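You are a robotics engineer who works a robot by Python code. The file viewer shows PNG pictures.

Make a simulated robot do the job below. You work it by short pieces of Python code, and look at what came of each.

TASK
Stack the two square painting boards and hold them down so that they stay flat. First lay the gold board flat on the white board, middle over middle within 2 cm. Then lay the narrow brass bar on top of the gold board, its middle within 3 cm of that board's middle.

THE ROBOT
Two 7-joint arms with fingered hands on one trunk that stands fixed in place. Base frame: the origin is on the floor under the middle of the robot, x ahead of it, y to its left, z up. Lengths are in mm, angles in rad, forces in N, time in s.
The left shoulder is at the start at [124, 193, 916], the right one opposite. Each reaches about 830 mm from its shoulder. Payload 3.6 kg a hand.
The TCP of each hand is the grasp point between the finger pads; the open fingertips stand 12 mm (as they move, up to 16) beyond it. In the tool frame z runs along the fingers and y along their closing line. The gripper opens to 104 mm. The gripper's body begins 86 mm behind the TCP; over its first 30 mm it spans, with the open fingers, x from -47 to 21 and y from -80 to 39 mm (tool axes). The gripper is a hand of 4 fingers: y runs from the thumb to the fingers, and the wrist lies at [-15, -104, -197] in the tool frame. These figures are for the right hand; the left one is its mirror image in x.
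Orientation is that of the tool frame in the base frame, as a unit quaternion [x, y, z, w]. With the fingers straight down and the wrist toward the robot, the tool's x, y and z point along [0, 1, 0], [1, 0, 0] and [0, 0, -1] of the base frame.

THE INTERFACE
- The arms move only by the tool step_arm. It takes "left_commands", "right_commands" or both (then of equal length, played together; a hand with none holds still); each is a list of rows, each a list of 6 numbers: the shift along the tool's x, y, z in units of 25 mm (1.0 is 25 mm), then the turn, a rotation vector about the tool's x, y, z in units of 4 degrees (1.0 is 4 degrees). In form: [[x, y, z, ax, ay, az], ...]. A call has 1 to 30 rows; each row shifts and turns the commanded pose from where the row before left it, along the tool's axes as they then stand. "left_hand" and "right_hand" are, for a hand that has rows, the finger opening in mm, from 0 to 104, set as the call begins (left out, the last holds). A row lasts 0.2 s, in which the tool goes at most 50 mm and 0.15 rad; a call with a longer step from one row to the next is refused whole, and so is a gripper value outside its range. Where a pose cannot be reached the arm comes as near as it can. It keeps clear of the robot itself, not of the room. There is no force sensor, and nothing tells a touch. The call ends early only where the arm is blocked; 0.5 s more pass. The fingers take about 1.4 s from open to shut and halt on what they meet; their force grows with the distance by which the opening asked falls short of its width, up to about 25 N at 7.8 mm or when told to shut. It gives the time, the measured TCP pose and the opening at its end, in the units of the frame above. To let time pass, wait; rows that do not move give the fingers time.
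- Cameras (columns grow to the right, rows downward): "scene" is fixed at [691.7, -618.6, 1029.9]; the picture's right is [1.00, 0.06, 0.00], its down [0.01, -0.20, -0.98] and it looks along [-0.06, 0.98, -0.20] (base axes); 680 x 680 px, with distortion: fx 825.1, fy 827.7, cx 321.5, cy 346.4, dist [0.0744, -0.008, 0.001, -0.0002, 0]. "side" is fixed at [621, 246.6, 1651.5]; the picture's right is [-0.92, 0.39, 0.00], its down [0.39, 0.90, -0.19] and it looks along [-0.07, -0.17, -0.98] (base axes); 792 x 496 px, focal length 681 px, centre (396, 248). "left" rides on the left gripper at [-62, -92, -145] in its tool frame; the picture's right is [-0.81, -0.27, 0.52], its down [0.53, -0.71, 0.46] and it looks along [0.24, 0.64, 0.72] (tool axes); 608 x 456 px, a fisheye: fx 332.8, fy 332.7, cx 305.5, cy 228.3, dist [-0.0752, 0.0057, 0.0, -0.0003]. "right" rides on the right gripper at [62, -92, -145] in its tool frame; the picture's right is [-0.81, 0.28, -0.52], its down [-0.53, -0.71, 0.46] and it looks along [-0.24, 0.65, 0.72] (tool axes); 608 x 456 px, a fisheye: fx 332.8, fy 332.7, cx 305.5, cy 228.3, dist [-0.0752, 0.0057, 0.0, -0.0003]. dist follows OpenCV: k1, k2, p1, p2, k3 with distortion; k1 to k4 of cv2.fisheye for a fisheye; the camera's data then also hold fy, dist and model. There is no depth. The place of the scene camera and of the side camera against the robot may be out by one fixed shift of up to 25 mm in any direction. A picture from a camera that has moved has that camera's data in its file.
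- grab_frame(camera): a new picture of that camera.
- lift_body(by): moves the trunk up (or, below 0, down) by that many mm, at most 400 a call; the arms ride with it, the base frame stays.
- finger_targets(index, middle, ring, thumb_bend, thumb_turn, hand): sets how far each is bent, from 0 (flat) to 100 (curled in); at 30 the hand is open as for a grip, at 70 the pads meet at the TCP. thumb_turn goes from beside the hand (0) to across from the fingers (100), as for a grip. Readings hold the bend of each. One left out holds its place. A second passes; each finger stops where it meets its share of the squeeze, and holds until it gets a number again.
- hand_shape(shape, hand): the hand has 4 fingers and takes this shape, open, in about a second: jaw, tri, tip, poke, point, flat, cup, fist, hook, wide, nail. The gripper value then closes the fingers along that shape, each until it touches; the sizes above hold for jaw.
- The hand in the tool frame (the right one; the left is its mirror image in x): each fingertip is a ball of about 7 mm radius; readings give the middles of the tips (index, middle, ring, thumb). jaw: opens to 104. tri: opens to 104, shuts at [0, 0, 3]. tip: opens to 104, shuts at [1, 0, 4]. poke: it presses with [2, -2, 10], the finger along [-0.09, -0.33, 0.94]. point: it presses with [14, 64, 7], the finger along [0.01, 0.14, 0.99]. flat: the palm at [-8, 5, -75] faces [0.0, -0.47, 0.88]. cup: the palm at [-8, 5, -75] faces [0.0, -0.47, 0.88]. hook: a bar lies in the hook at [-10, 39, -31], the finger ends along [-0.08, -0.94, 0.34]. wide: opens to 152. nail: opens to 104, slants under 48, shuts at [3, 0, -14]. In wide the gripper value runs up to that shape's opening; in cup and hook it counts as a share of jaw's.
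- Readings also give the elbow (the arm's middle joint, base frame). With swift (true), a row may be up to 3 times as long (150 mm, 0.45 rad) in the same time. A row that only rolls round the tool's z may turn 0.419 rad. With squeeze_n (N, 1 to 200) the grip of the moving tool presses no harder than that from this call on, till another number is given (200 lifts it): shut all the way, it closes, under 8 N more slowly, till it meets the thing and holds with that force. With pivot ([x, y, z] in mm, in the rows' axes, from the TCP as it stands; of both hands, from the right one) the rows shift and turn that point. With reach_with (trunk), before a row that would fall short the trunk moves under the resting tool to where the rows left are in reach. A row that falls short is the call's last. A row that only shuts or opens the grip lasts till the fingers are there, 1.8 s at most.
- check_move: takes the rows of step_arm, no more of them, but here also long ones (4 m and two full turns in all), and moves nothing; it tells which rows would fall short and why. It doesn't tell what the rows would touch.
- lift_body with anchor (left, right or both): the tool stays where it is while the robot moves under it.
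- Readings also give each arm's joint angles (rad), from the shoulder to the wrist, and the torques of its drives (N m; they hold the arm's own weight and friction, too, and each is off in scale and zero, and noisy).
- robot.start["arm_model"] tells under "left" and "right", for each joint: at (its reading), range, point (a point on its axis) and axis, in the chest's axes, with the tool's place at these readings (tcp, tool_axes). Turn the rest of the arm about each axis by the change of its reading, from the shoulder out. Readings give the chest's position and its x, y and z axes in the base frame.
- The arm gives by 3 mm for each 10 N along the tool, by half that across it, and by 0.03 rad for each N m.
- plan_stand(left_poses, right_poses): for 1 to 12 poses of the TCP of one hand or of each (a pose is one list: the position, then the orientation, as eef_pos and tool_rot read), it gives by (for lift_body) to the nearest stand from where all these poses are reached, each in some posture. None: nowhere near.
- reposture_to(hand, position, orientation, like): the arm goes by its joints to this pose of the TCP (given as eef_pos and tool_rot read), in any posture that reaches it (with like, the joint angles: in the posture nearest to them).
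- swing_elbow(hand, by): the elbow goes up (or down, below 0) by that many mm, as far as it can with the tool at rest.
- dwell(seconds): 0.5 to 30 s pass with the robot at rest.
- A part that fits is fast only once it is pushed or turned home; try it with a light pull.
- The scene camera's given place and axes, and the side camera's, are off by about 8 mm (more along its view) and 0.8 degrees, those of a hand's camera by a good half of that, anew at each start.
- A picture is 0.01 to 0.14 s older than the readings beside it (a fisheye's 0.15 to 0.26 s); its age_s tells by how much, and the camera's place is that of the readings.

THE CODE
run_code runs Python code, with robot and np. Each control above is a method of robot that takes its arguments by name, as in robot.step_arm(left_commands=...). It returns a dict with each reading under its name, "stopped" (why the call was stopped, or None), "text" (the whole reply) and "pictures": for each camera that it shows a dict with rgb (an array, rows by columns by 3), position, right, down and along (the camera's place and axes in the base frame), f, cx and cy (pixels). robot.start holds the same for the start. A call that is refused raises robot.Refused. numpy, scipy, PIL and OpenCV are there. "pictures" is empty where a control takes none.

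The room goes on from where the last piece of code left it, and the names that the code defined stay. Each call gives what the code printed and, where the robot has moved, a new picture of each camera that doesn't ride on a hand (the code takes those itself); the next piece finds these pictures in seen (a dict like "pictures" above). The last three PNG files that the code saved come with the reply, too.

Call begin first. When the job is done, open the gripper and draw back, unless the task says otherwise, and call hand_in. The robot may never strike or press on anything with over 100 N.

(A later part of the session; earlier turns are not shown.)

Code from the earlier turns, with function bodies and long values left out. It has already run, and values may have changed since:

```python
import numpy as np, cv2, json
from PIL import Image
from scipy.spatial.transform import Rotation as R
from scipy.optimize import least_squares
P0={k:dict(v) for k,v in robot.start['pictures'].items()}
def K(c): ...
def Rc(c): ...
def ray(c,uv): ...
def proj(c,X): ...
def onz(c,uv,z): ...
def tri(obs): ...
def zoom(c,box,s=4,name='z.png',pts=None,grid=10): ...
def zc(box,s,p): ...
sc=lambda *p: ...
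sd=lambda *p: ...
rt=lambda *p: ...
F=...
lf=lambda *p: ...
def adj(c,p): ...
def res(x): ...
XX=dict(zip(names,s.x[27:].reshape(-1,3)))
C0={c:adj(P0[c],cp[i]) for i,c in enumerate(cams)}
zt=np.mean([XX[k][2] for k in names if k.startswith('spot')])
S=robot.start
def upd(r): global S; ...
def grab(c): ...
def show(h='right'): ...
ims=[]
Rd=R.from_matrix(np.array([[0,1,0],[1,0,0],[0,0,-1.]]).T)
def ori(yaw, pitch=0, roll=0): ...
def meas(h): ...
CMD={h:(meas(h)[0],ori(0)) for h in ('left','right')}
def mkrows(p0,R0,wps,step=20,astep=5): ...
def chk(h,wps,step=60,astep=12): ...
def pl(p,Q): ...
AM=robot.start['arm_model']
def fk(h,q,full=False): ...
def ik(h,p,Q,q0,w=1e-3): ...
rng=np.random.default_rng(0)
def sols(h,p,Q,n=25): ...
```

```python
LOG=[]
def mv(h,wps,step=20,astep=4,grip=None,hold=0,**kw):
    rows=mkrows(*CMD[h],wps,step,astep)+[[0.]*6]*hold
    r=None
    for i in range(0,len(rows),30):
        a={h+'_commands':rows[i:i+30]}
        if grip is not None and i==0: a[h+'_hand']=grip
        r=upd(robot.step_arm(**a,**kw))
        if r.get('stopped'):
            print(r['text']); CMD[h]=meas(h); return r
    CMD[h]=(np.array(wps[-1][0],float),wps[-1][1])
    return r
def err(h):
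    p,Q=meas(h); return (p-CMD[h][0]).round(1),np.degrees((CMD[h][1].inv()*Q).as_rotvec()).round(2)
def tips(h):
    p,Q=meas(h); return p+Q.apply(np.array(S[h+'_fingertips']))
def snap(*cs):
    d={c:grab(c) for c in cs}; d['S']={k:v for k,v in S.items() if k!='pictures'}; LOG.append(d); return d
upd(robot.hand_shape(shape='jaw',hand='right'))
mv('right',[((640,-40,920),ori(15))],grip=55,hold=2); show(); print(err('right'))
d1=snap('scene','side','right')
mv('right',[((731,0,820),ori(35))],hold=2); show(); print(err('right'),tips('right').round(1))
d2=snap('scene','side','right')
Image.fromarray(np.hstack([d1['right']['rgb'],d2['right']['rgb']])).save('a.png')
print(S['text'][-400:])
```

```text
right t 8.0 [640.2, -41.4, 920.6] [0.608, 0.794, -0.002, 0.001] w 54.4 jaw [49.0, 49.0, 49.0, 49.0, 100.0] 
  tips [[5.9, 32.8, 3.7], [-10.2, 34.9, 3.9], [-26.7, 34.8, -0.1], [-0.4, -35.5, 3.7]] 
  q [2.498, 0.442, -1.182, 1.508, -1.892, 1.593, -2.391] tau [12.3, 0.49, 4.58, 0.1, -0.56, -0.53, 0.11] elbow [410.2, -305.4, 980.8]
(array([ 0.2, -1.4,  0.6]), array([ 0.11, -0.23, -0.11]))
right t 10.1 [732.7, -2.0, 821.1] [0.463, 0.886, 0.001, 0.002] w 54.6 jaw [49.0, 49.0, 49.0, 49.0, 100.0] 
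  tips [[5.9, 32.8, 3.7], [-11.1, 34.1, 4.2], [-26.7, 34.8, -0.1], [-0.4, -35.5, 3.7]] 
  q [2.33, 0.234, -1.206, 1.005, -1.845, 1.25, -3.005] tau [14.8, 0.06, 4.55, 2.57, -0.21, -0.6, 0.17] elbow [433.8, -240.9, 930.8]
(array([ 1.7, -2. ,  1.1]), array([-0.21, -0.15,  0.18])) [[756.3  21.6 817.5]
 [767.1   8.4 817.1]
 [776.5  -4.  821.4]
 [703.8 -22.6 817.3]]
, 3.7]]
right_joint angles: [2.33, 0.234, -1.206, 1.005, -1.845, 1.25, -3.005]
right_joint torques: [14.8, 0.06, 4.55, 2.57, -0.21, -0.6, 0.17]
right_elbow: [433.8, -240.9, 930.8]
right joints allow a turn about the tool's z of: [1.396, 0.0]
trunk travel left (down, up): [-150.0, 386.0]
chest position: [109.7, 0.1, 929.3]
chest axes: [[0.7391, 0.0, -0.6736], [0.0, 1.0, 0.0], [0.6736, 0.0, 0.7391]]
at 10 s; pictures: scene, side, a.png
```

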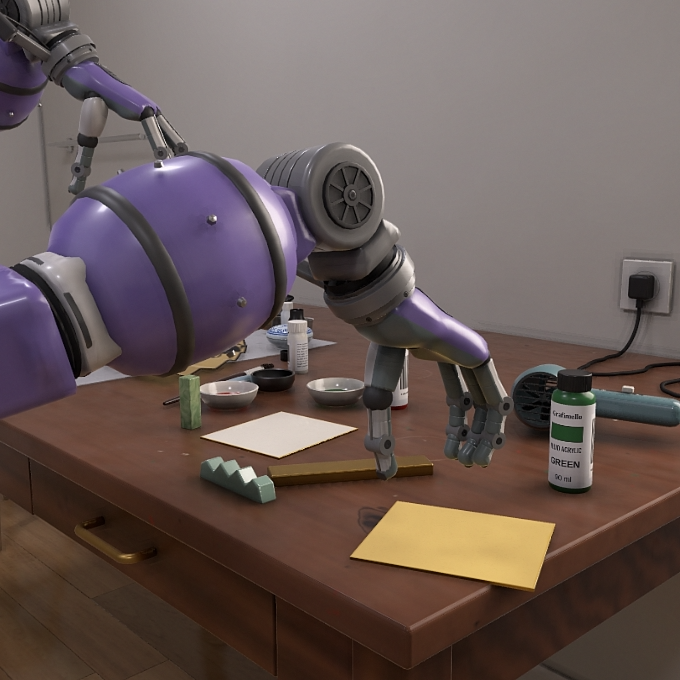

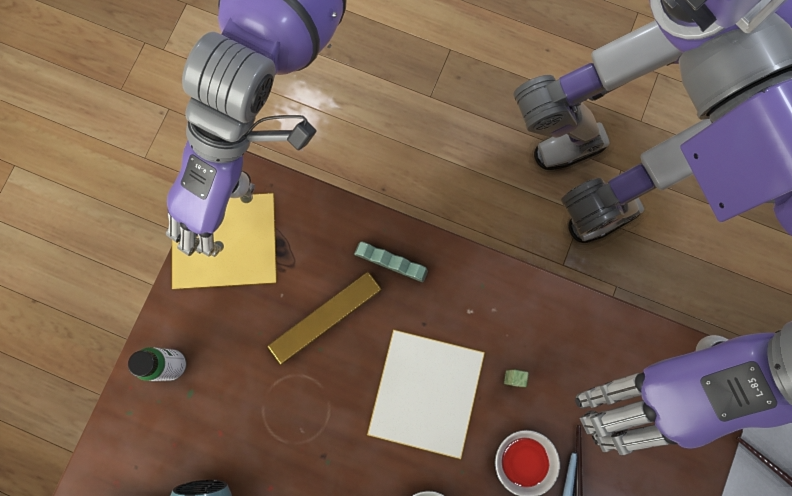

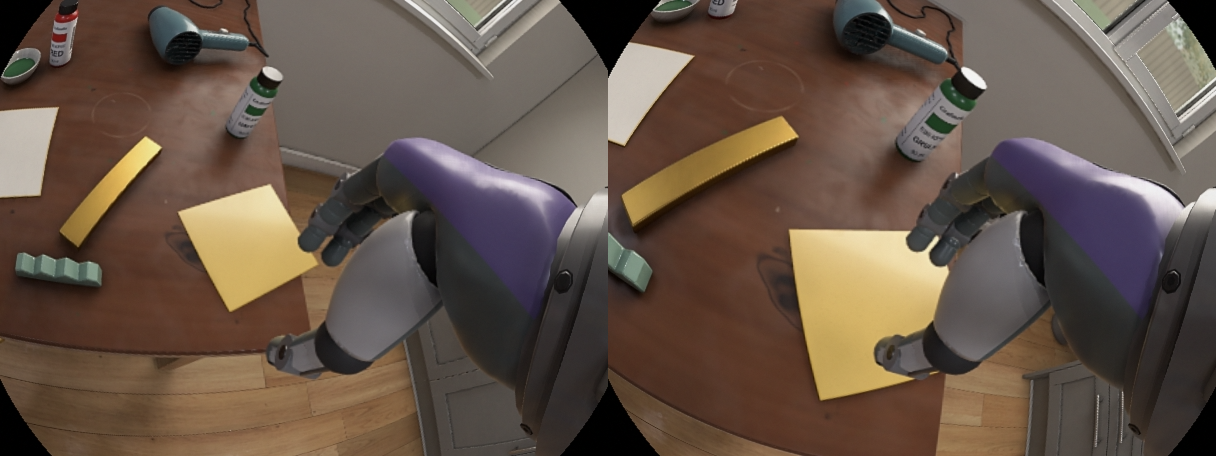

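```python
zoom(d1['right'],(0,90,330,330),4,'a.png')
zoom(d2['right'],(0,30,330,430),3,'b.png')
zoom(d2['scene'],(340,400,580,600),5,'c.png',pts=proj(C0['scene'],tips('right')))
```

```text
at 10 s; pictures: a.png, b.png, c.png
```

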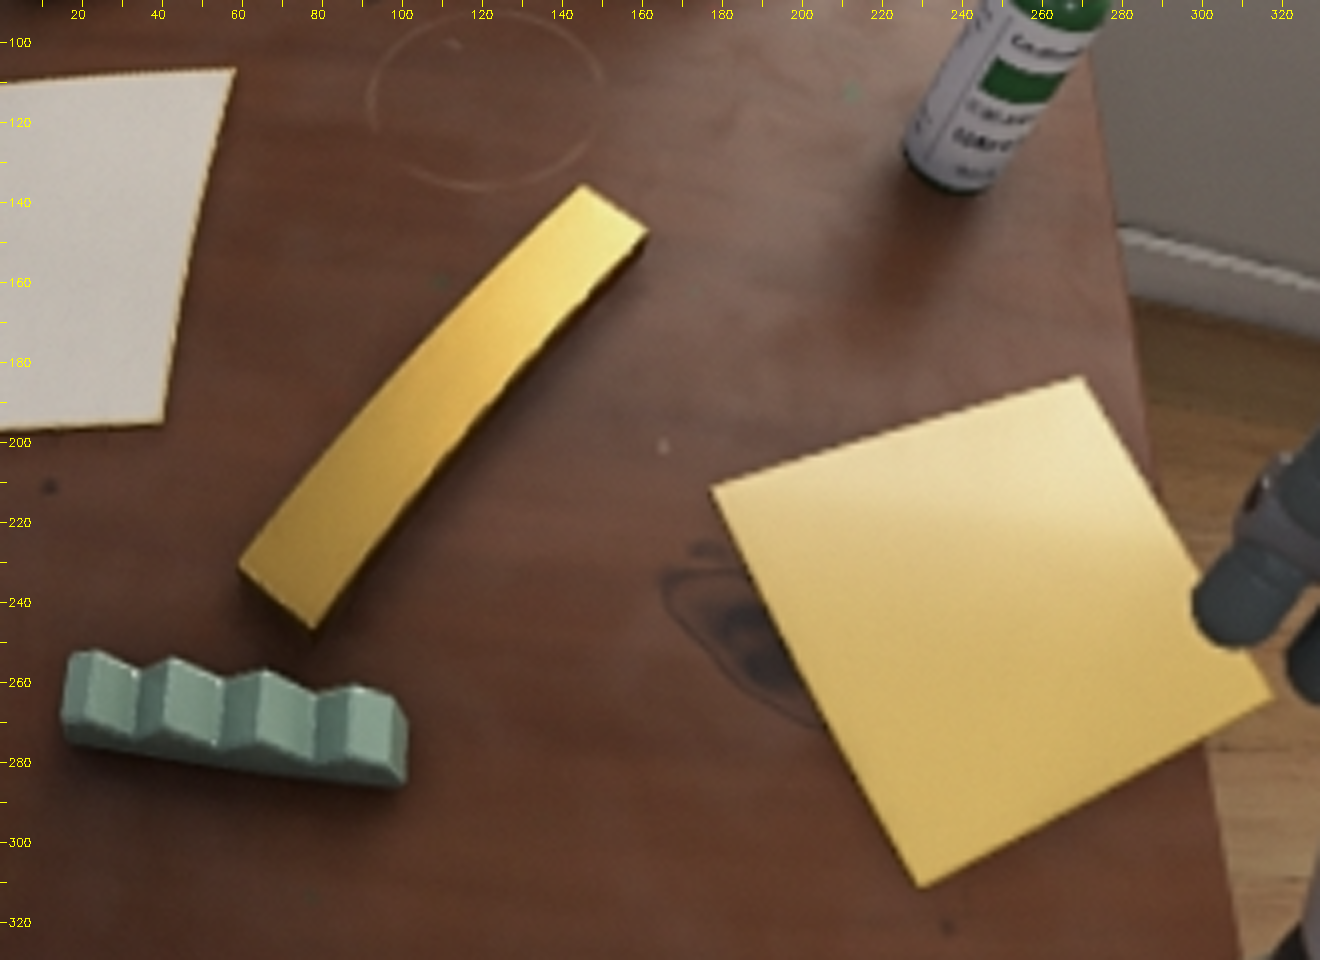

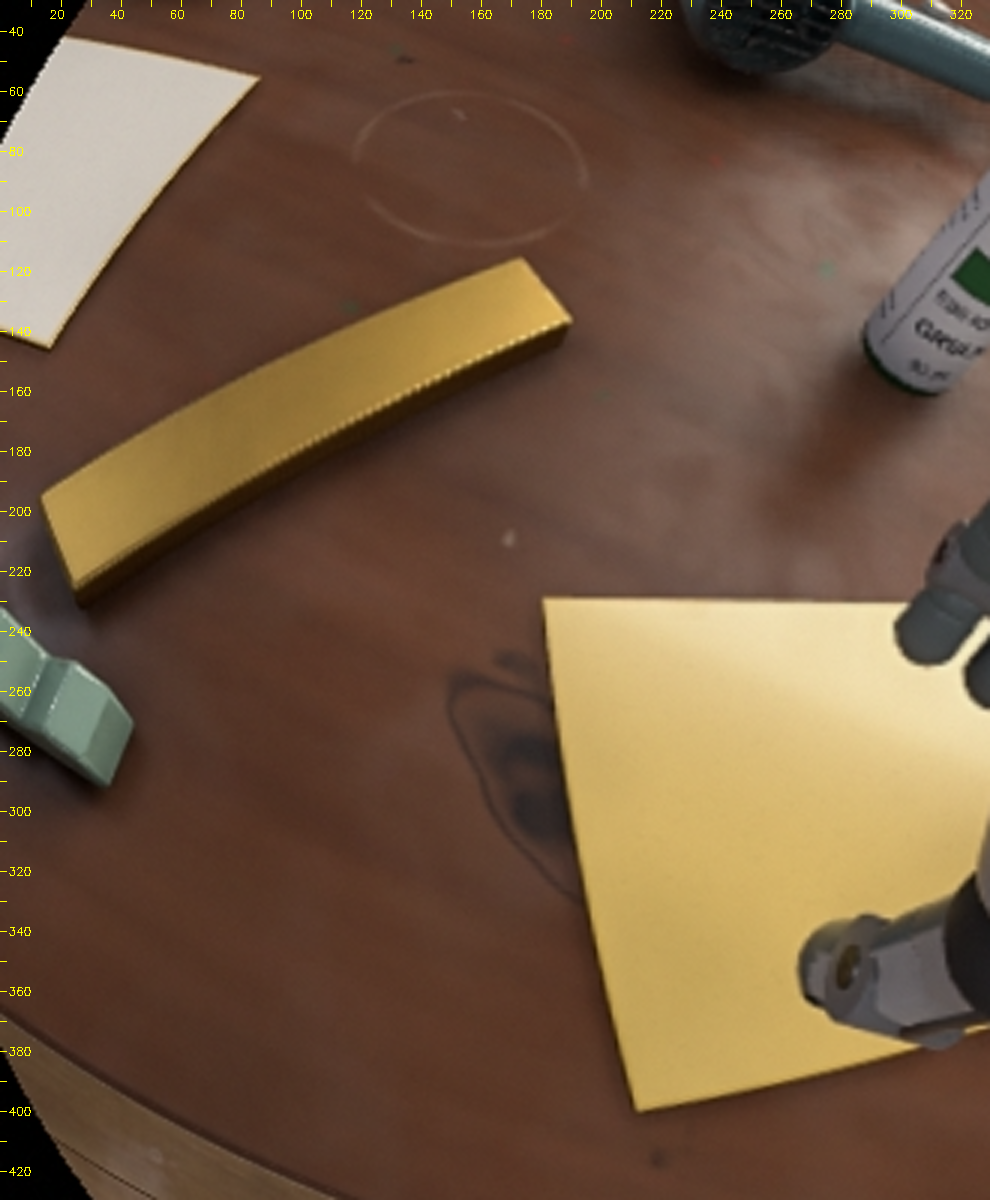

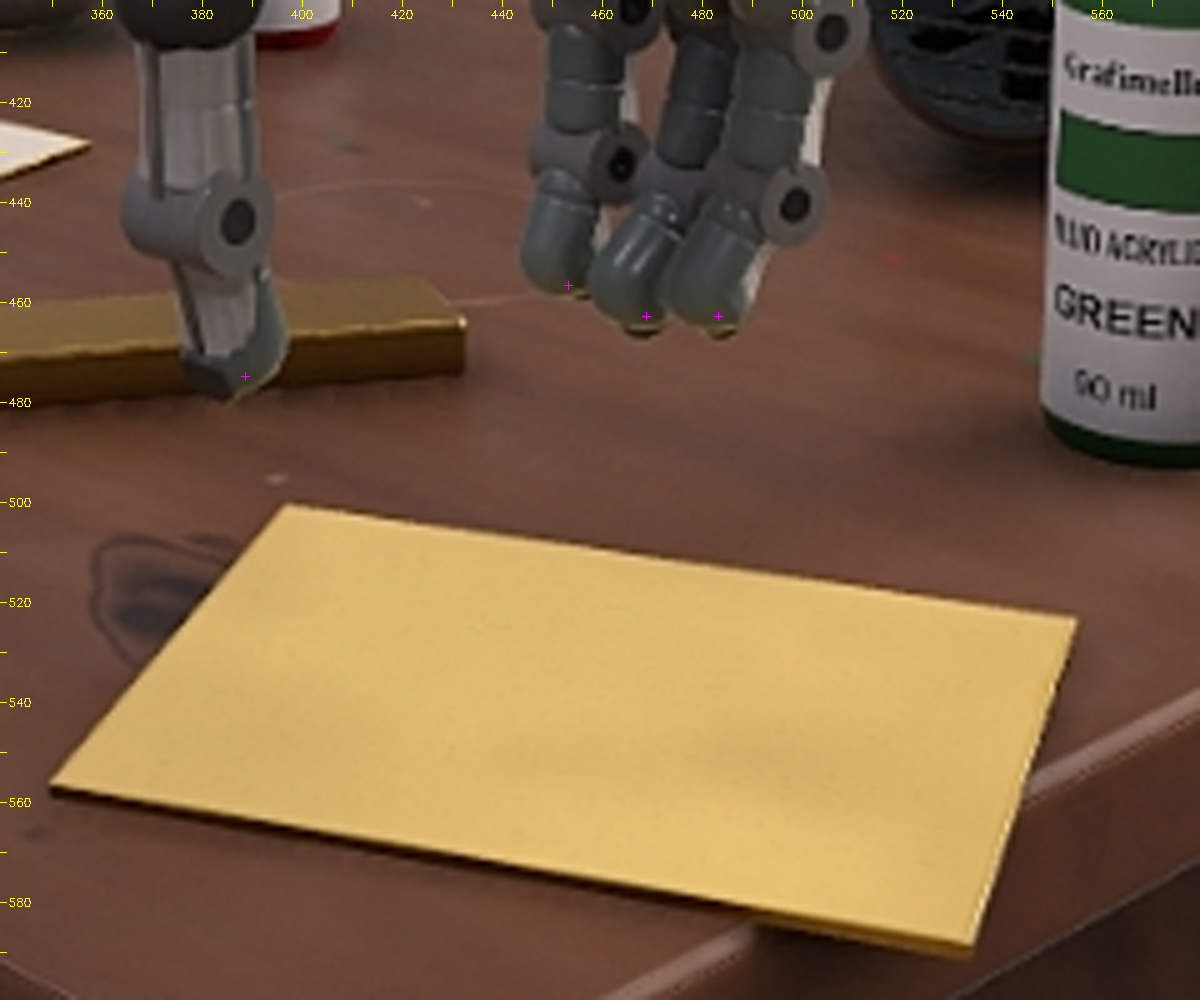

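```python
VIEW={'scene':('scene',P0['scene']),'side':('side',P0['side']),'left':('left',P0['left']),'right':('right',P0['right']),'r1':('right',d1['right']),'r2':('right',d2['right'])}
a=lambda *p: zc((0,90),4,p); b=lambda *p: zc((0,30),3,p); c_=lambda *p: zc((340,400),5,p)
for k,v in {'gA':a(1276,697),'gB':a(920,889),'gC':a(709,487),'gD':a(1083,375),'wA':a(163,423),'wD':a(236,67),'bA':a(314,629),'bB':a(237,565),'bC':a(583,184),'bD':a(650,231),'spot':a(664,446),'spot2':a(50,487),'spot3':a(948,928)}.items(): F[k]['r1']=v
for k,v in {'gB':b(637,1112),'gC':b(542,597),'wA':b(50,350),'wD':b(262,77),'bA':b(75,590),'bB':b(40,496),'bC':b(522,256),'bD':b(574,321),'spot':b(509,539),'spot3':b(659,1159)}.items(): F[k]['r2']=v
T=tips('right')
KN=[('scene',T[0],c_(558,256),1.5),('scene',T[1],c_(630,287),1.5),('scene',T[2],c_(703,288),1.5),('scene',T[3],c_(240,348),2),
    ('r2',T[0],b(929,632),1.5),('r2',T[3],b(838,968),2)]
def bundle():
    global CP,SH,XX,zt
    names=list(F); cams=['scene','side','left','right']
    X0=np.array([XX[k] if k in XX else tri([(VIEW[c][1],uv) for c,uv in F[k].items()])[0] for k in names])
    vs=list(VIEW); mv_=[v for v in vs if VIEW[v][0] in('left','right')]
    def camof(x,v):
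        cn,c=VIEW[v]; i=cams.index(cn); cc=adj(c,x[6*i:6*i+6])
        if i<2: cc['position']=cc['position']+x[24:27]
        else:
            j=mv_.index(v); cc=adj(cc,x[27+6*j:33+6*j])
        return cc
    n0=27+6*len(mv_)
    def res(x):
        X=x[n0:].reshape(-1,3); r=[]
        for v in vs:
            cc=camof(x,v); idx=[j for j,k in enumerate(names) if v in F[k]]
            if idx: r+=list(((proj(cc,X[idx])-np.array([F[names[j]][v] for j in idx]))/0.5).ravel())
            for vv,Xk,uv,sg in KN:
                if vv==v: r+=list((proj(cc,Xk)-uv)/sg)
        for i in range(4):
            s=1 if i<2 else .55
            r+=list(x[6*i:6*i+3]/(5*s))+list(x[6*i+3:6*i+6]/(np.radians(.5)*s))
        for j in range(len(mv_)): r+=list(x[27+6*j:30+6*j]/0.6)+list(x[30+6*j:33+6*j]/0.002)
        r+=list(x[24:27]/10)
        for pre,sg in (('spot',.4),('w',.3)):
            tz=np.array([X[j][2] for j,k in enumerate(names) if k.startswith(pre)]); r+=list((tz-tz.mean())/sg)
        return np.array(r)
    s=least_squares(res,np.r_[np.zeros(n0),X0.ravel()])
    CP=dict(zip(cams,s.x[:24].reshape(4,6)));SH=s.x[24:27];XX=dict(zip(names,s.x[n0:].reshape(-1,3)))
    zt=np.mean([XX[k][2] for k in names if k.startswith('spot')])
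    print('cost',s.cost,'n',len(s.fun)-len(s.x),'zt',zt)
    for k in CP: print(k,CP[k][:3].round(1),np.degrees(CP[k][3:]).round(2))
    print(SH.round(1))
    for k in XX: print(k,XX[k].round(1))
    for vv,Xk,uv,sg in KN: print(vv,(proj(camof(s.x,vv),Xk)-uv).round(1),end='; ')
def cal(name,c):
    cc=adj(c,CP[name])
    if name in('scene','side'): cc['position']=cc['position']+SH
    return cc
bundle()
C0={c:cal(c,P0[c]) for c in P0}
print()
for n,uv in dict(corner=sd(217,36),e1=sd(136,201),e2=sd(64,350),e3=(55,494),f1=sd(1078,378),f2=(730,340)).items():
    print(n,onz(C0['side'],uv,zt).round(1))
```

```text
cost 30.626866926137424 n 142 zt 750.2411311419345
scene [ 0.1 -2.1 -4.2] [0.59 0.13 0.51]
side [2.1 3.2 3.8] [-0.32  0.07 -0.53]
left [-0.1  1.6 -1.6] [0.03 0.14 0.47]
right [1.6 0.8 4.6] [-0.05  0.27 -0.29]
[-2.8 -2.4 -5.6]
gA [804.5 -80.4 752.6]
gB [675.5 -36.1 752.3]
gC [715.1  79.2 752.2]
gD [844.4  34.5 752.6]
wA [596.6 194.9 751.9]
wB [498.9 267.  751.8]
wC [580.5 377.5 751.9]
wD [678.2 304.8 751.9]
bA [598.9 113.7 761.4]
bB [591.7 141.4 761. ]
bC [746.5 181.  760.7]
bD [753.1 153.3 761.5]
spot [714.2  97.3 750.2]
spot2 [556.8 203.5 750.2]
spot3 [674.  -48.1 750.3]
spot4 [494.9 211.7 750.2]
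scene [-0.4  0.2]; scene [ 0.6 -0. ]; scene [ 0.4 -0.3]; scene [-0.7 -0.5]; r2 [-1.1  1.9]; r2 [ 1.5 -1.5]; 
corner [ 714.6 -131.   750.2]
e1 [774.7 -72.  750.2]
e2 [827.  -20.  750.2]
e3 [1063.7  221.3  750.2]
f1 [417.2 164.2 750.2]
f2 [197.7 376.  750.2]
at 10 s; pictures: none, as the robot has not moved
```

```python
def wrench(h,tau0):
    q=np.array(S[h+'_joint angles']);P,Q,pts,axs=fk(h,q,True)
    J=np.cross(axs,(P-pts)/1000)
    dt=np.array(S[h+'_joint torques'])-tau0
    W=1/np.array([.4,.4,.25,.25,.08,.08,.08])
    return np.linalg.lstsq(J*W[:,None],-dt*W,rcond=None)[0]   # force on the hand
mv('right',[((733,0,800),ori(29)),((733,0,776),ori(29))],step=10,hold=1); show(); print(err('right'))
mv('right',[((733,0,772),ori(29))],step=2,hold=1)
tau0=np.array(S['right_joint torques'])
for z in range(770,759,-1):
    mv('right',[((733,0,z),ori(29))],step=2)
    f=wrench('right',tau0)
    print(z,err('right'),'F',f.round(1),'tipz',tips('right')[:,2].round(1),S['right_joint torques'])
    if f[2]>3: break
show()
d=snap('scene','right')
zoom(d['scene'],(340,400,580,600),5,'c.png',pts=proj(C0['scene'],tips('right')))
```

```text
right t 11.8 [732.5, -1.1, 776.5] [0.509, 0.861, 0.001, 0.001] w 54.6 jaw [49.0, 49.0, 49.0, 49.0, 100.0] 
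  tips [[5.9, 32.8, 3.7], [-11.1, 34.1, 4.2], [-26.7, 34.8, -0.1], [-0.4, -35.5, 3.7]] 
  q [2.262, 0.26, -1.262, 1.091, -1.944, 1.192, -2.831] tau [14.58, -1.17, 4.62, 2.15, -0.27, -0.68, 0.04] elbow [436.3, -246.9, 910.4]
(array([-0.5, -1.1,  0.5]), array([-0.16, -0.04,  0.18]))
770 (array([ 0.5, -0.6, -0.1]), array([-0.06, -0.1 ,  0.18])) F [-0.2 -0.2  0.1] tipz [766.2 765.8 770.1 766.2] [13.88, 0.07, 4.41, 2.49, -0.27, -0.67, 0.08]
769 (array([ 0.4, -0.5,  0.9]), array([-0.06, -0.1 ,  0.18])) F [ 0.2  0.7 -0.1] tipz [766.2 765.8 770.1 766.2] [14.38, 0.1, 4.39, 1.4, -0.24, -0.5, 0.12]
768 (array([ 1.6, -0.8, -0.9]), array([-0.06, -0.1 ,  0.18])) F [-0.2  0.2 -0.2] tipz [763.4 763.  767.3 763.4] [14.37, -0.32, 4.49, 1.89, -0.34, -0.61, 0.12]
767 (array([-0.7, -0.4,  0.4]), array([-0.06, -0.1 ,  0.18])) F [ 0.1  0.7 -0.9] tipz [763.7 763.3 767.6 763.7] [14.75, 0.87, 4.38, 2.28, -0.33, -0.62, 0.1]
766 (array([-0.7, -0.4,  1.4]), array([-0.06, -0.1 ,  0.18])) F [ 0.4  1.  -1. ] tipz [763.7 763.3 767.6 763.7] [14.41, 0.68, 4.86, 1.55, -0.25, -0.54, 0.02]
765 (array([ 0.1, -0.5,  0.9]), array([-0.06, -0.1 ,  0.18])) F [ 0.1  0.1 -0.7] tipz [762.2 761.8 766.1 762.2] [14.52, 0.2, 4.39, 2.84, -0.32, -0.67, -0.05]
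764 (array([ 0.6, -0.2,  1.5]), array([-0.06, -0.1 ,  0.18])) F [-0.7  0.4 -0.1] tipz [761.8 761.4 765.7 761.8] [14.23, 0.82, 4.48, 1.7, -0.32, -0.71, 0.05]
763 (array([-0.2,  0.6,  1.4]), array([-0.16, -0.04,  0.34])) F [0.5 0.3 0.8] tipz [760.8 760.3 764.6 760.6] [13.55, -0.24, 4.07, 2.19, -0.24, -0.42, 0.01]
762 (array([-0.3,  0.6,  2.3]), array([-0.16, -0.04,  0.18])) F [1.1 0.5 1.3] tipz [760.5 760.2 764.5 760.5] [13.08, -0.85, 4.17, 1.62, -0.14, -0.24, -0.03]
761 (array([-0.4,  0.8,  3.2]), array([-0.16, -0.04,  0.18])) F [1.7 1.4 2.2] tipz [760.4 760.1 764.4 760.4] [12.86, -0.54, 3.49, 1.25, -0.17, 0.08, -0.02]
760 (array([0.2, 1.1, 4.2]), array([-0.16, -0.04,  0.18])) F [-0.4  0.5  4.3] tipz [759.6 760.1 764.4 760.2] [11.85, 0.15, 2.9, 0.84, -0.2, -0.17, -0.02]
right t 17.6 [733.2, 1.1, 764.2] [0.509, 0.861, 0.001, 0.001] w 54.9 jaw [49.0, 49.0, 49.0, 49.0, 100.0] 
  tips [[5.8, 33.3, 4.7], [-11.4, 35.0, 4.2], [-26.7, 34.8, -0.1], [-0.6, -35.9, 3.9]] 
  q [2.241, 0.26, -1.271, 1.093, -1.957, 1.169, -2.827] tau [11.85, 0.15, 2.9, 0.84, -0.2, -0.17, -0.02] elbow [431.4, -247.1, 904.9]
at 18 s; pictures: scene, side, c.png
```

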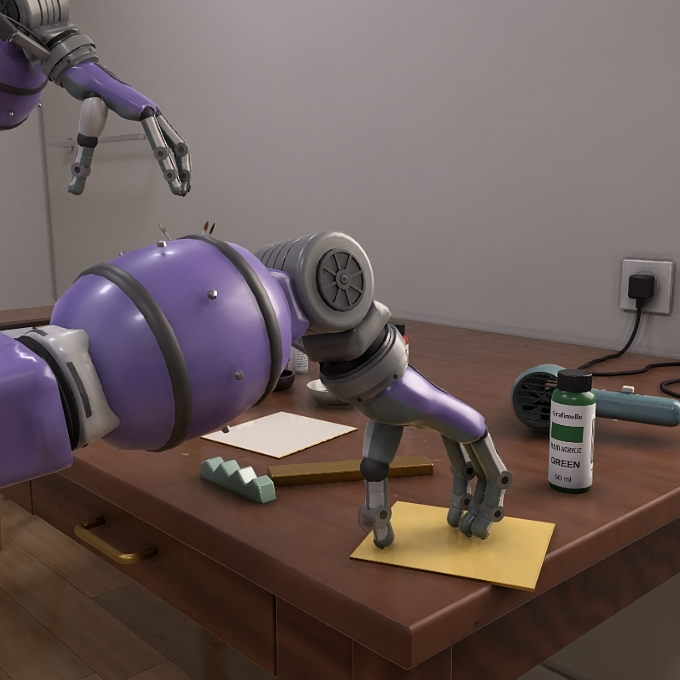

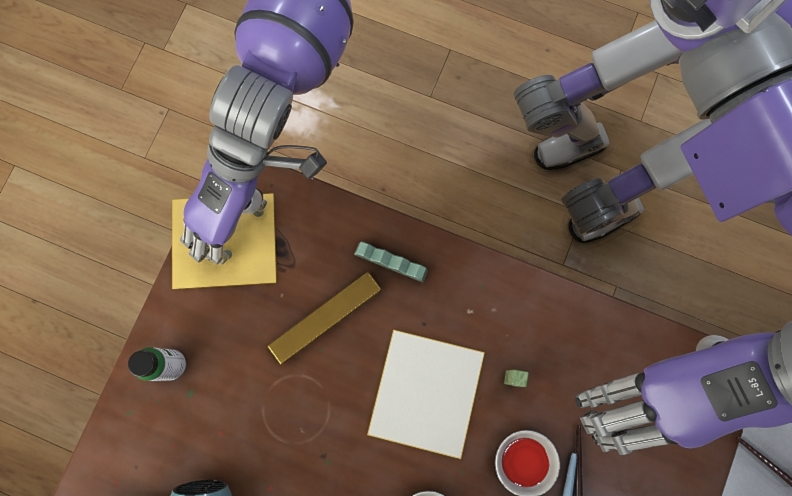

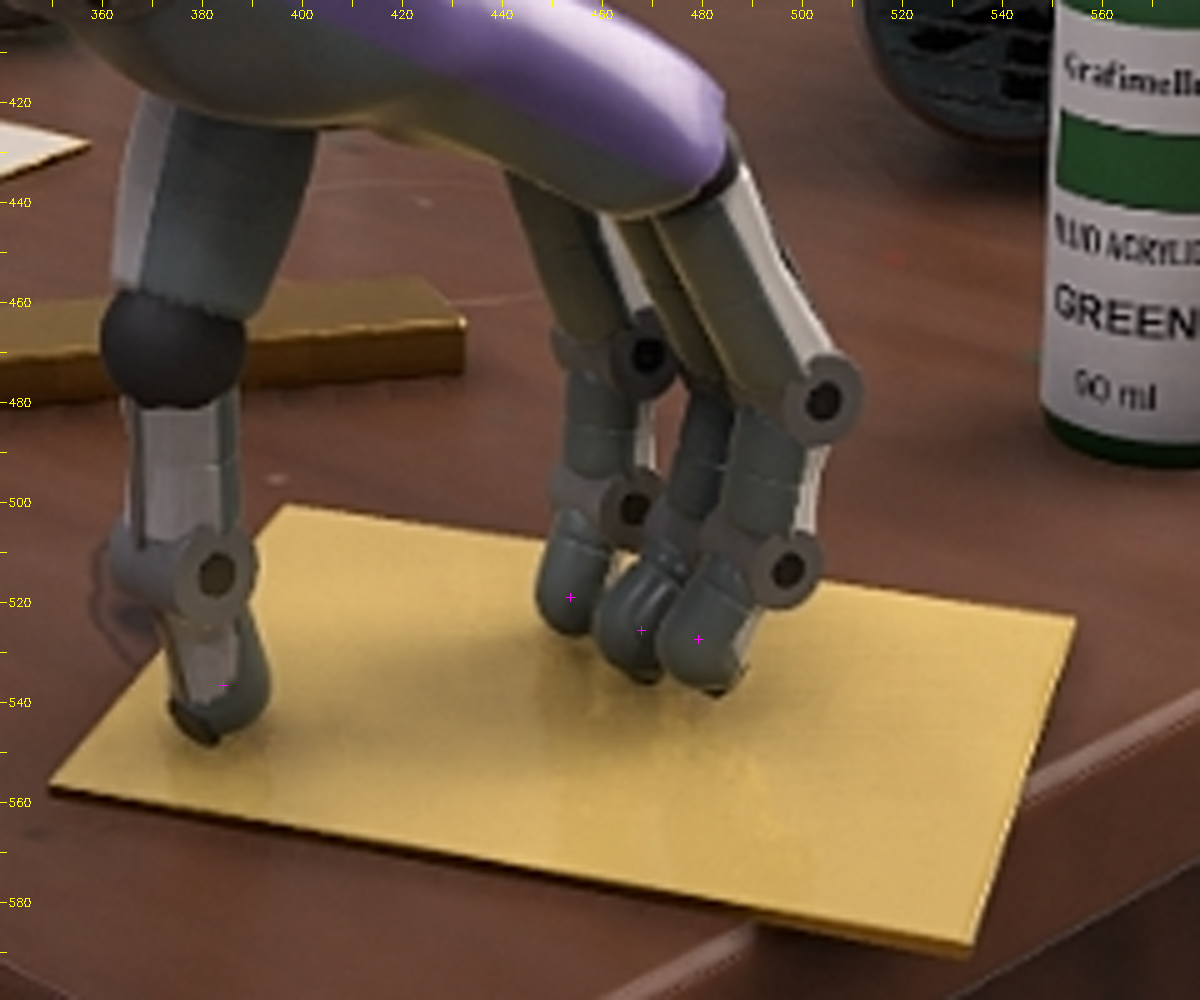

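```python
GL,GW=136.4,121.9
def rect(cx,cy,yaw,z,L=GL,W=GW):
    Q=R.from_euler('z',yaw,degrees=True)
    return Q.apply(np.array([[L/2,-W/2,0],[-L/2,-W/2,0],[-L/2,W/2,0],[L/2,W/2,0]]))+[cx,cy,z]
def topview(name,c,z,box=(600,-220,900,120),s=3):
    # orthographic view of plane z: right=+x, up=+y
    cc=cal(name,c); xs=np.arange(box[0],box[2],1/s); ys=np.arange(box[3],box[1],-1/s)
    Xg,Yg=np.meshgrid(xs,ys); uv=proj(cc,np.c_[Xg.ravel(),Yg.ravel(),np.full(Xg.size,z)]).astype(np.float32).reshape(Xg.shape+(2,))
    im=cv2.remap(np.ascontiguousarray(c['rgb']),uv[...,0],uv[...,1],cv2.INTER_CUBIC)
    return im
def annot(im,box,s,polys=(),pts=()):
    im=im.copy(); f=lambda p:(int(round((p[0]-box[0])*s)),int(round((box[3]-p[1])*s)))
    for x in range((box[0]//20+1)*20,box[2],20):
        X=f((x,0))[0]; cv2.line(im,(X,0),(X,6),(255,255,255),1); cv2.putText(im,str(x),(X-12,18),0,.36,(255,255,255),1)
    for y in range((box[1]//20+1)*20,box[3],20):
        Y=f((0,y))[1]; cv2.line(im,(0,Y),(6,Y),(255,255,255),1); cv2.putText(im,str(y),(8,Y+4),0,.36,(255,255,255),1)
    for P in polys: cv2.polylines(im,[np.array([f(p) for p in P])],True,(0,255,255),1)
    for p in pts: cv2.circle(im,f(p),int(7.5*s),(255,0,255),1)
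    return im
def views(d,cs,z,box,s,polys=(),pts=(),name='a.png'):
    Image.fromarray(np.hstack([annot(topview(c,d[c],z,box,s),box,s,polys,pts) for c in cs])).save(name)
def slide(u): return (np.array([733,0,759.5])+u*np.array([-16,-59,0]),ori(29-71*u))
def gpred(u):
    c=slide(u)[0]+R.from_euler('z',-71*u,degrees=True).apply([26.9,-0.7,0]); return (c[0],c[1],-19-71*u)
mv('right',[slide(0),slide(.25)],step=3,astep=2.5); show(); print(err('right'),wrench('right',tau0).round(1))
d=snap('scene','side','right')
views(d,['side','scene','right'],752.3,(630,-180,870,100),2,[rect(*gpred(.25),752.3)],tips('right'))
```

```text
right t 19.9 [729.2, -13.5, 764.6] [0.635, 0.772, 0.004, 0.001] w 55.7 jaw [49.0, 49.0, 49.0, 46.0, 100.0] 
  tips [[6.1, 33.6, 3.9], [-10.9, 33.5, 4.0], [-26.7, 34.8, -0.1], [-0.1, -36.1, 3.4]] 
  q [2.258, 0.288, -1.323, 1.208, -2.126, 1.269, -2.414] tau [10.75, 0.62, 2.64, 1.05, -0.26, 0.5, -0.04] elbow [428.7, -253.6, 907.8]
(array([0.2, 1.2, 5.1]), array([-0.43,  0.2 ,  0.13])) [1.2 2.9 4.9]
at 20 s; pictures: scene, side, a.png
```

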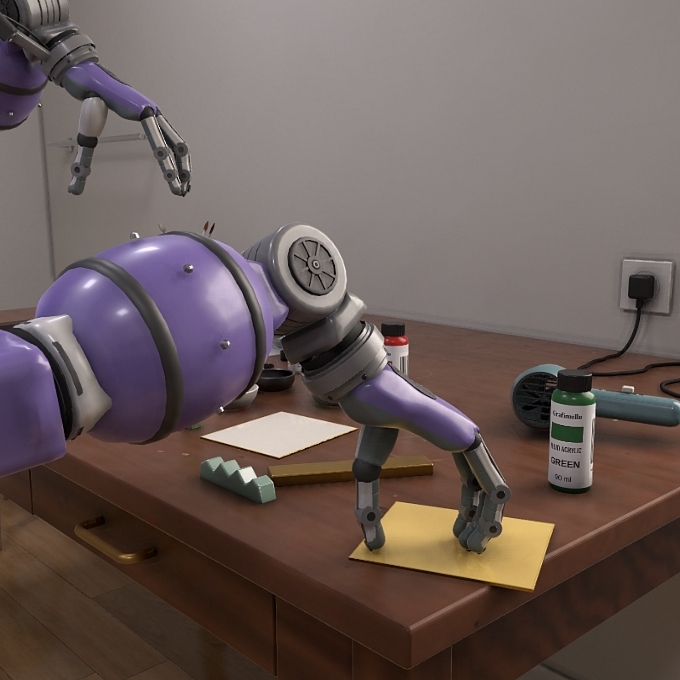

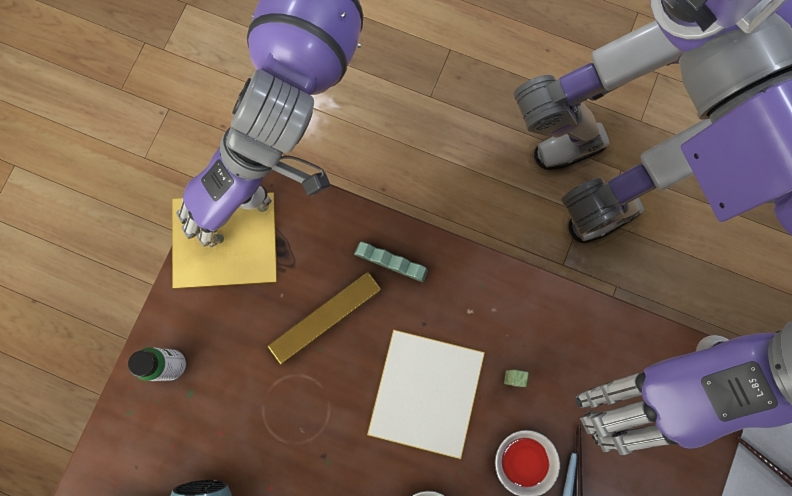

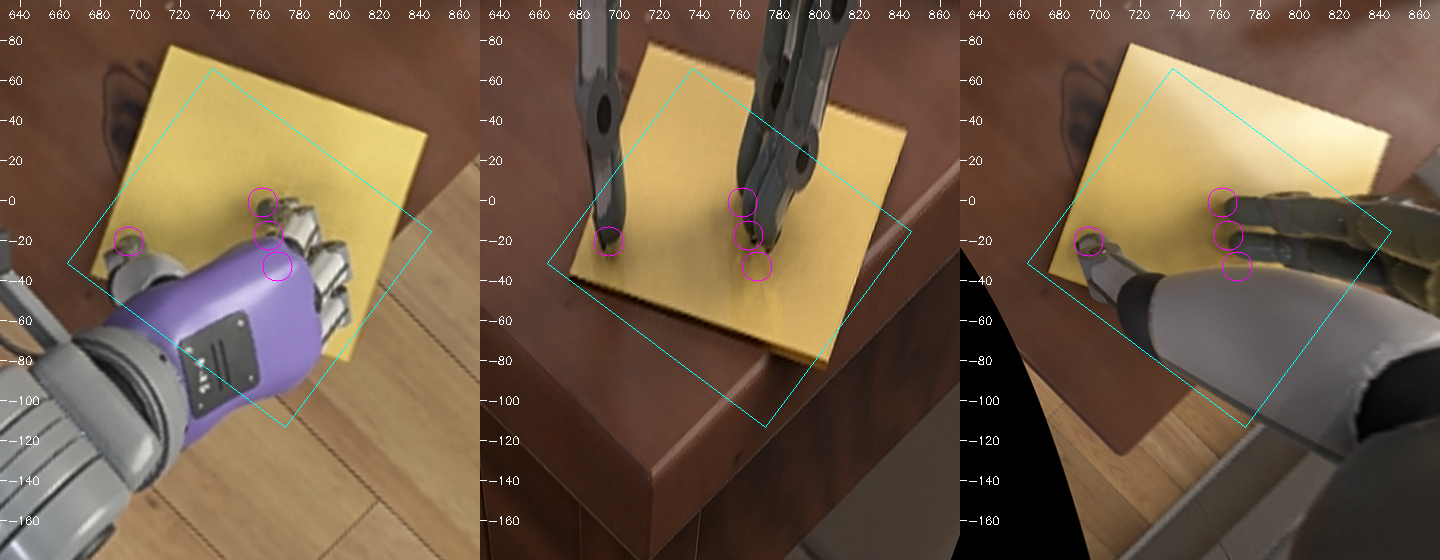

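```python
def fitrect(name,c,z,x0,L=GL,W=GW,rng_=7,feat=None,iters=3,verbose=True,freesize=False):
    cc=cal(name,c); im=c['rgb'].astype(np.float32)
    g=(im[...,0]+im[...,1])/2 if feat is None else feat(im)
    x=np.array(list(x0)+[L,W],float)
    for it in range(iters):
        P=rect(x[0],x[1],x[2],z,x[3],x[4]); pts=[];ks=[]
        ts=np.arange(-rng_,rng_+.01,.25)
        for k in range(4):
            A,B=P[k],P[(k+1)%4]; n=(A+B)/2-[x[0],x[1],z]; n/=np.linalg.norm(n)
            for u in np.linspace(.06,.94,30):
                Q=A+(B-A)*u+ts[:,None]*n; uv=proj(cc,Q).astype(np.float32)
                if uv.min()<1 or uv[:,0].max()>im.shape[1]-2 or uv[:,1].max()>im.shape[0]-2: continue
                v=cv2.remap(g,uv[None,:,0].copy(),uv[None,:,1].copy(),cv2.INTER_LINEAR)[0]
                col=cv2.remap(im,uv[None,:,0].copy(),uv[None,:,1].copy(),cv2.INTER_LINEAR)[0]
                gr=-np.convolve(np.gradient(v),np.hanning(9)/np.hanning(9).sum(),'same'); j=int(np.argmax(gr[4:-4]))+4
                ci=col[max(j-10,0)]
                if gr[j]>2.0 and ci[0]>110 and ci[1]>.68*ci[0]: pts.append(Q[j]);ks.append(k)
        pts=np.array(pts);ks=np.array(ks)
        def res(y):
            y=np.r_[y,L,W][:5] if not freesize else y
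            q=R.from_euler('z',-y[2],degrees=True).apply(pts-[y[0],y[1],z])
            return np.choose(ks,[-q[:,1]-y[4]/2,-q[:,0]-y[3]/2,q[:,1]-y[4]/2,q[:,0]-y[3]/2])
        s=least_squares(res,x if freesize else x[:3],loss='cauchy',f_scale=.5); x[:len(s.x)]=s.x
        rng_=max(4,rng_*.6)
    if verbose: print(name,x.round(1),'n',np.bincount(ks[np.abs(s.fun)<1],minlength=4),'mad',np.median(np.abs(s.fun)).round(2))
    return x[:3]
p,Q=CMD['right']
mv('right',[(p+[0,0,15],Q),(p+[0,0,50],Q)],step=8)
upd(robot.hand_shape(shape='wide',hand='right'))
mv('right',[((759,-2,800),ori(-19))],grip=140,hold=3); show(); print(err('right'))
d=snap('scene','side','right')
for c in ('side','scene','right'): g=fitrect(c,d[c],752.3,(759,-1,-19))
for c in ('side','scene','right','left'): fitrect(c,P0[c],752.3,(759,-1,-19),freesize=True)
for c in ('side','scene','left'): fitrect(c,P0[c],751.9,(588.5,286,53.5),freesize=True)
views(d,['side','scene','right'],752.3,(630,-180,870,100),2,[rect(*g,752.3)],tips('right'))
chk('right',[((759,-2,755),ori(-19)),((742,-40,755),ori(-60)),((725,-84,755),ori(-90))],step=30,astep=5)
```

```text
right t 24.8 [759.3, -2.3, 801.1] [0.814, 0.581, 0.002, -0.001] w 140.3 wide [19.0, 20.0, 17.0, 0.0, 100.0] 
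  tips [[6.5, 76.2, -9.2], [-11.4, 77.7, -7.9], [-26.9, 77.2, -11.9], [-0.1, -78.2, -9.7]] 
  q [2.389, -0.003, -1.382, 0.782, -2.225, 1.459, -2.047] tau [14.09, 1.07, 2.9, 1.32, -0.58, -0.3, -0.06] elbow [436.0, -162.2, 945.7]
(array([ 0.3, -0.3,  1.1]), array([-0.04,  0.25, -0.04]))
side [758.5  -2.3 -19.  136.4 121.9] n [ 1 11 30 18] mad 0.34
scene [758.8  -1.2 -18.8 136.4 121.9] n [30 30 30 30] mad 0.24
right [757.3  -0.  -19.  136.4 121.9] n [ 2 23 30 30] mad 0.18
side [760.   -1.  -19.1 136.3 121.1] n [30 30 30 30] mad 0.21
scene [ 7.597e+02 -3.000e-01 -1.900e+01  1.365e+02  1.217e+02] n [30 30 29 30] mad 0.02
right [ 7.590e+02  5.000e-01 -1.920e+01  1.357e+02  1.211e+02] n [30 30 30 28] mad 0.21
left [ 7.613e+02 -5.000e-01 -1.870e+01  1.362e+02  1.219e+02] n [29 26 29 21] mad 0.27
side [588.8 285.7  53.4 136.5 121.4] n [30 30 30 30] mad 0.24
scene [588.4 287.   53.6 136.3 121.9] n [26 29 23 28] mad 0.32
left [589.2 286.   53.5 136.1 120.5] n [23 30 30 25] mad 0.37
17 rows: right hand would fall short: row 13, 14, 15, 16, 17 (row 13: the arm is stretched; short by 3.0 mm and 0.052 rad; no clear posture reaches the last pose from here; it does with the tool turned by [0.367, -0.367, 0.0] rad about the base axes; with reach_with the robot looks for a place from which the rows are in reach)
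right fingertips at the last pose, as now bent (base frame): [[731.0, -161.0, 765.0], [714.0, -162.0, 764.0], [698.0, -163.0, 768.0], [725.0, -7.0, 765.0]]
at 25 s; pictures: scene, side, a.png
```

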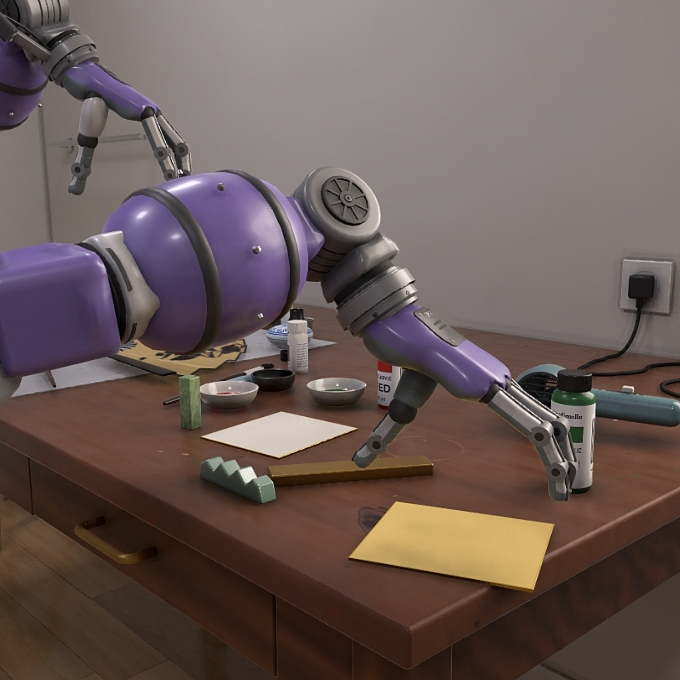

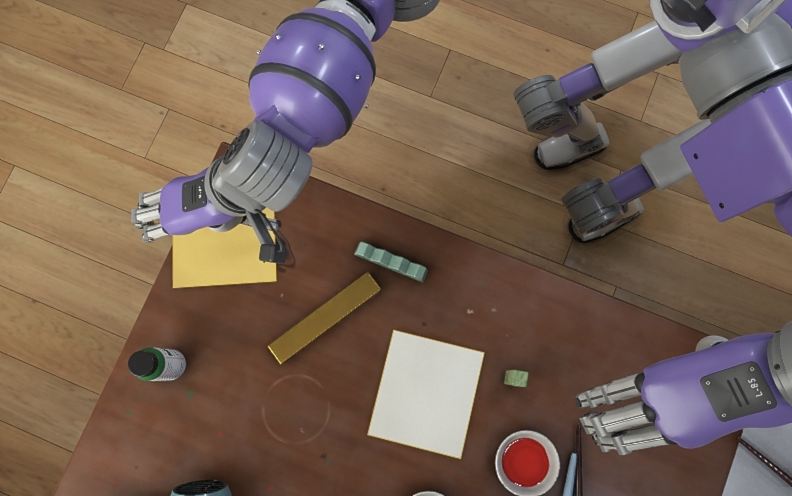

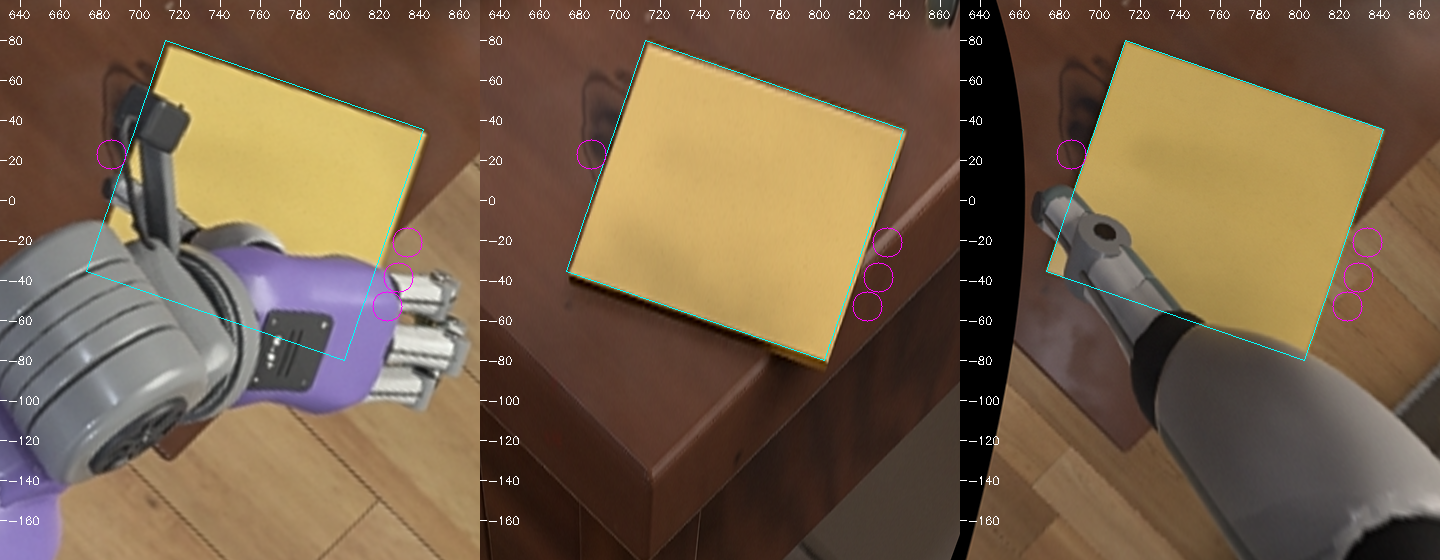

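```python
Q=ori(-19); c0=np.array([758.3,-1.3])
mv('right',[((*c0,770),Q)],step=8); mv('right',[((*c0,760),Q)],step=4)
tau0=np.array(S['right_joint torques'])
for z in (756,753,751):
    mv('right',[((*c0,z),Q)],step=2); print(z,err('right'),'F',wrench('right',tau0).round(1),tips('right').round(1).tolist())
d=snap('scene'); im1=zoom(d['scene'],(330,440,600,610),4,None,pts=proj(C0['scene'],tips('right')))
for w in (134,130):
    mv('right',[CMD['right']],grip=w,hold=2,squeeze_n=4); print(w,S['right_grip_width'],err('right'),'F',wrench('right',tau0).round(1),tips('right').round(1).tolist())
show()
d=snap('scene','side','right'); im2=zoom(d['scene'],(330,440,600,610),4,None,pts=proj(C0['scene'],tips('right')))
Image.fromarray(np.vstack([im1,im2])).save('b.png')
for c in ('scene','right'): g=fitrect(c,d[c],752.3,(759,-1,-19))
```

```text
756 (array([ 1.1, -0.7,  0. ]), array([-0.13,  0.19, -0.04])) F [-1.5 -0.6  1.5] [[833.5, -20.6, 765.4], [829.2, -38.1, 764.0], [823.6, -52.6, 768.0], [685.4, 23.3, 765.5]]
753 (array([ 0.6, -0.2,  0.5]), array([ 0.03,  0.16, -0.13])) F [-1.5 -0.1  0.7] [[833.1, -20.0, 762.7], [828.7, -37.4, 761.3], [823.2, -52.0, 765.3], [684.9, 23.7, 763.2]]
751 (array([-0.5, -0.1, -0.6]), array([-0.16,  0.03, -0.04])) F [-1.3 -0.2  0.4] [[832.0, -20.0, 759.8], [827.6, -37.4, 758.5], [822.0, -51.9, 762.5], [683.8, 23.9, 759.9]]
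134 131.1 (array([-0.6, -0.1, -0.4]), array([-0.23,  0.12, -0.04])) F [-0.6 -0.2  0.6] [[828.4, -19.6, 757.2], [824.3, -36.4, 757.4], [820.2, -50.9, 759.1], [689.3, 21.7, 757.0]]
130 130.5 (array([0.1, 0.2, 1.6]), array([-0.23,  0.12, -0.04])) F [-1.4  0.3  2.6] [[827.5, -19.0, 758.9], [823.1, -35.0, 758.5], [814.8, -49.5, 759.6], [691.6, 21.7, 757.6]]
right t 31.3 [758.4, -1.1, 752.6] [0.814, 0.581, 0.002, 0.001] w 130.5 wide [23.0, 22.0, 24.0, 0.0, 100.0] 
  tips [[5.5, 71.2, -6.0], [-11.0, 72.2, -5.6], [-27.4, 69.1, -6.8], [-0.1, -70.6, -5.3]] 
  q [2.311, 0.019, -1.422, 0.838, -2.26, 1.407, -1.981] tau [13.8, 0.81, 2.72, 0.51, -0.43, -0.11, 0.1] elbow [435.1, -171.8, 922.9]
scene [760.5  -1.9 -18.7 136.4 121.9] n [30 27 25  6] mad 0.23
right [760.2  -1.8 -18.8 136.4 121.9] n [ 7 20 30  7] mad 0.08
at 31 s; pictures: scene, side, b.png
```

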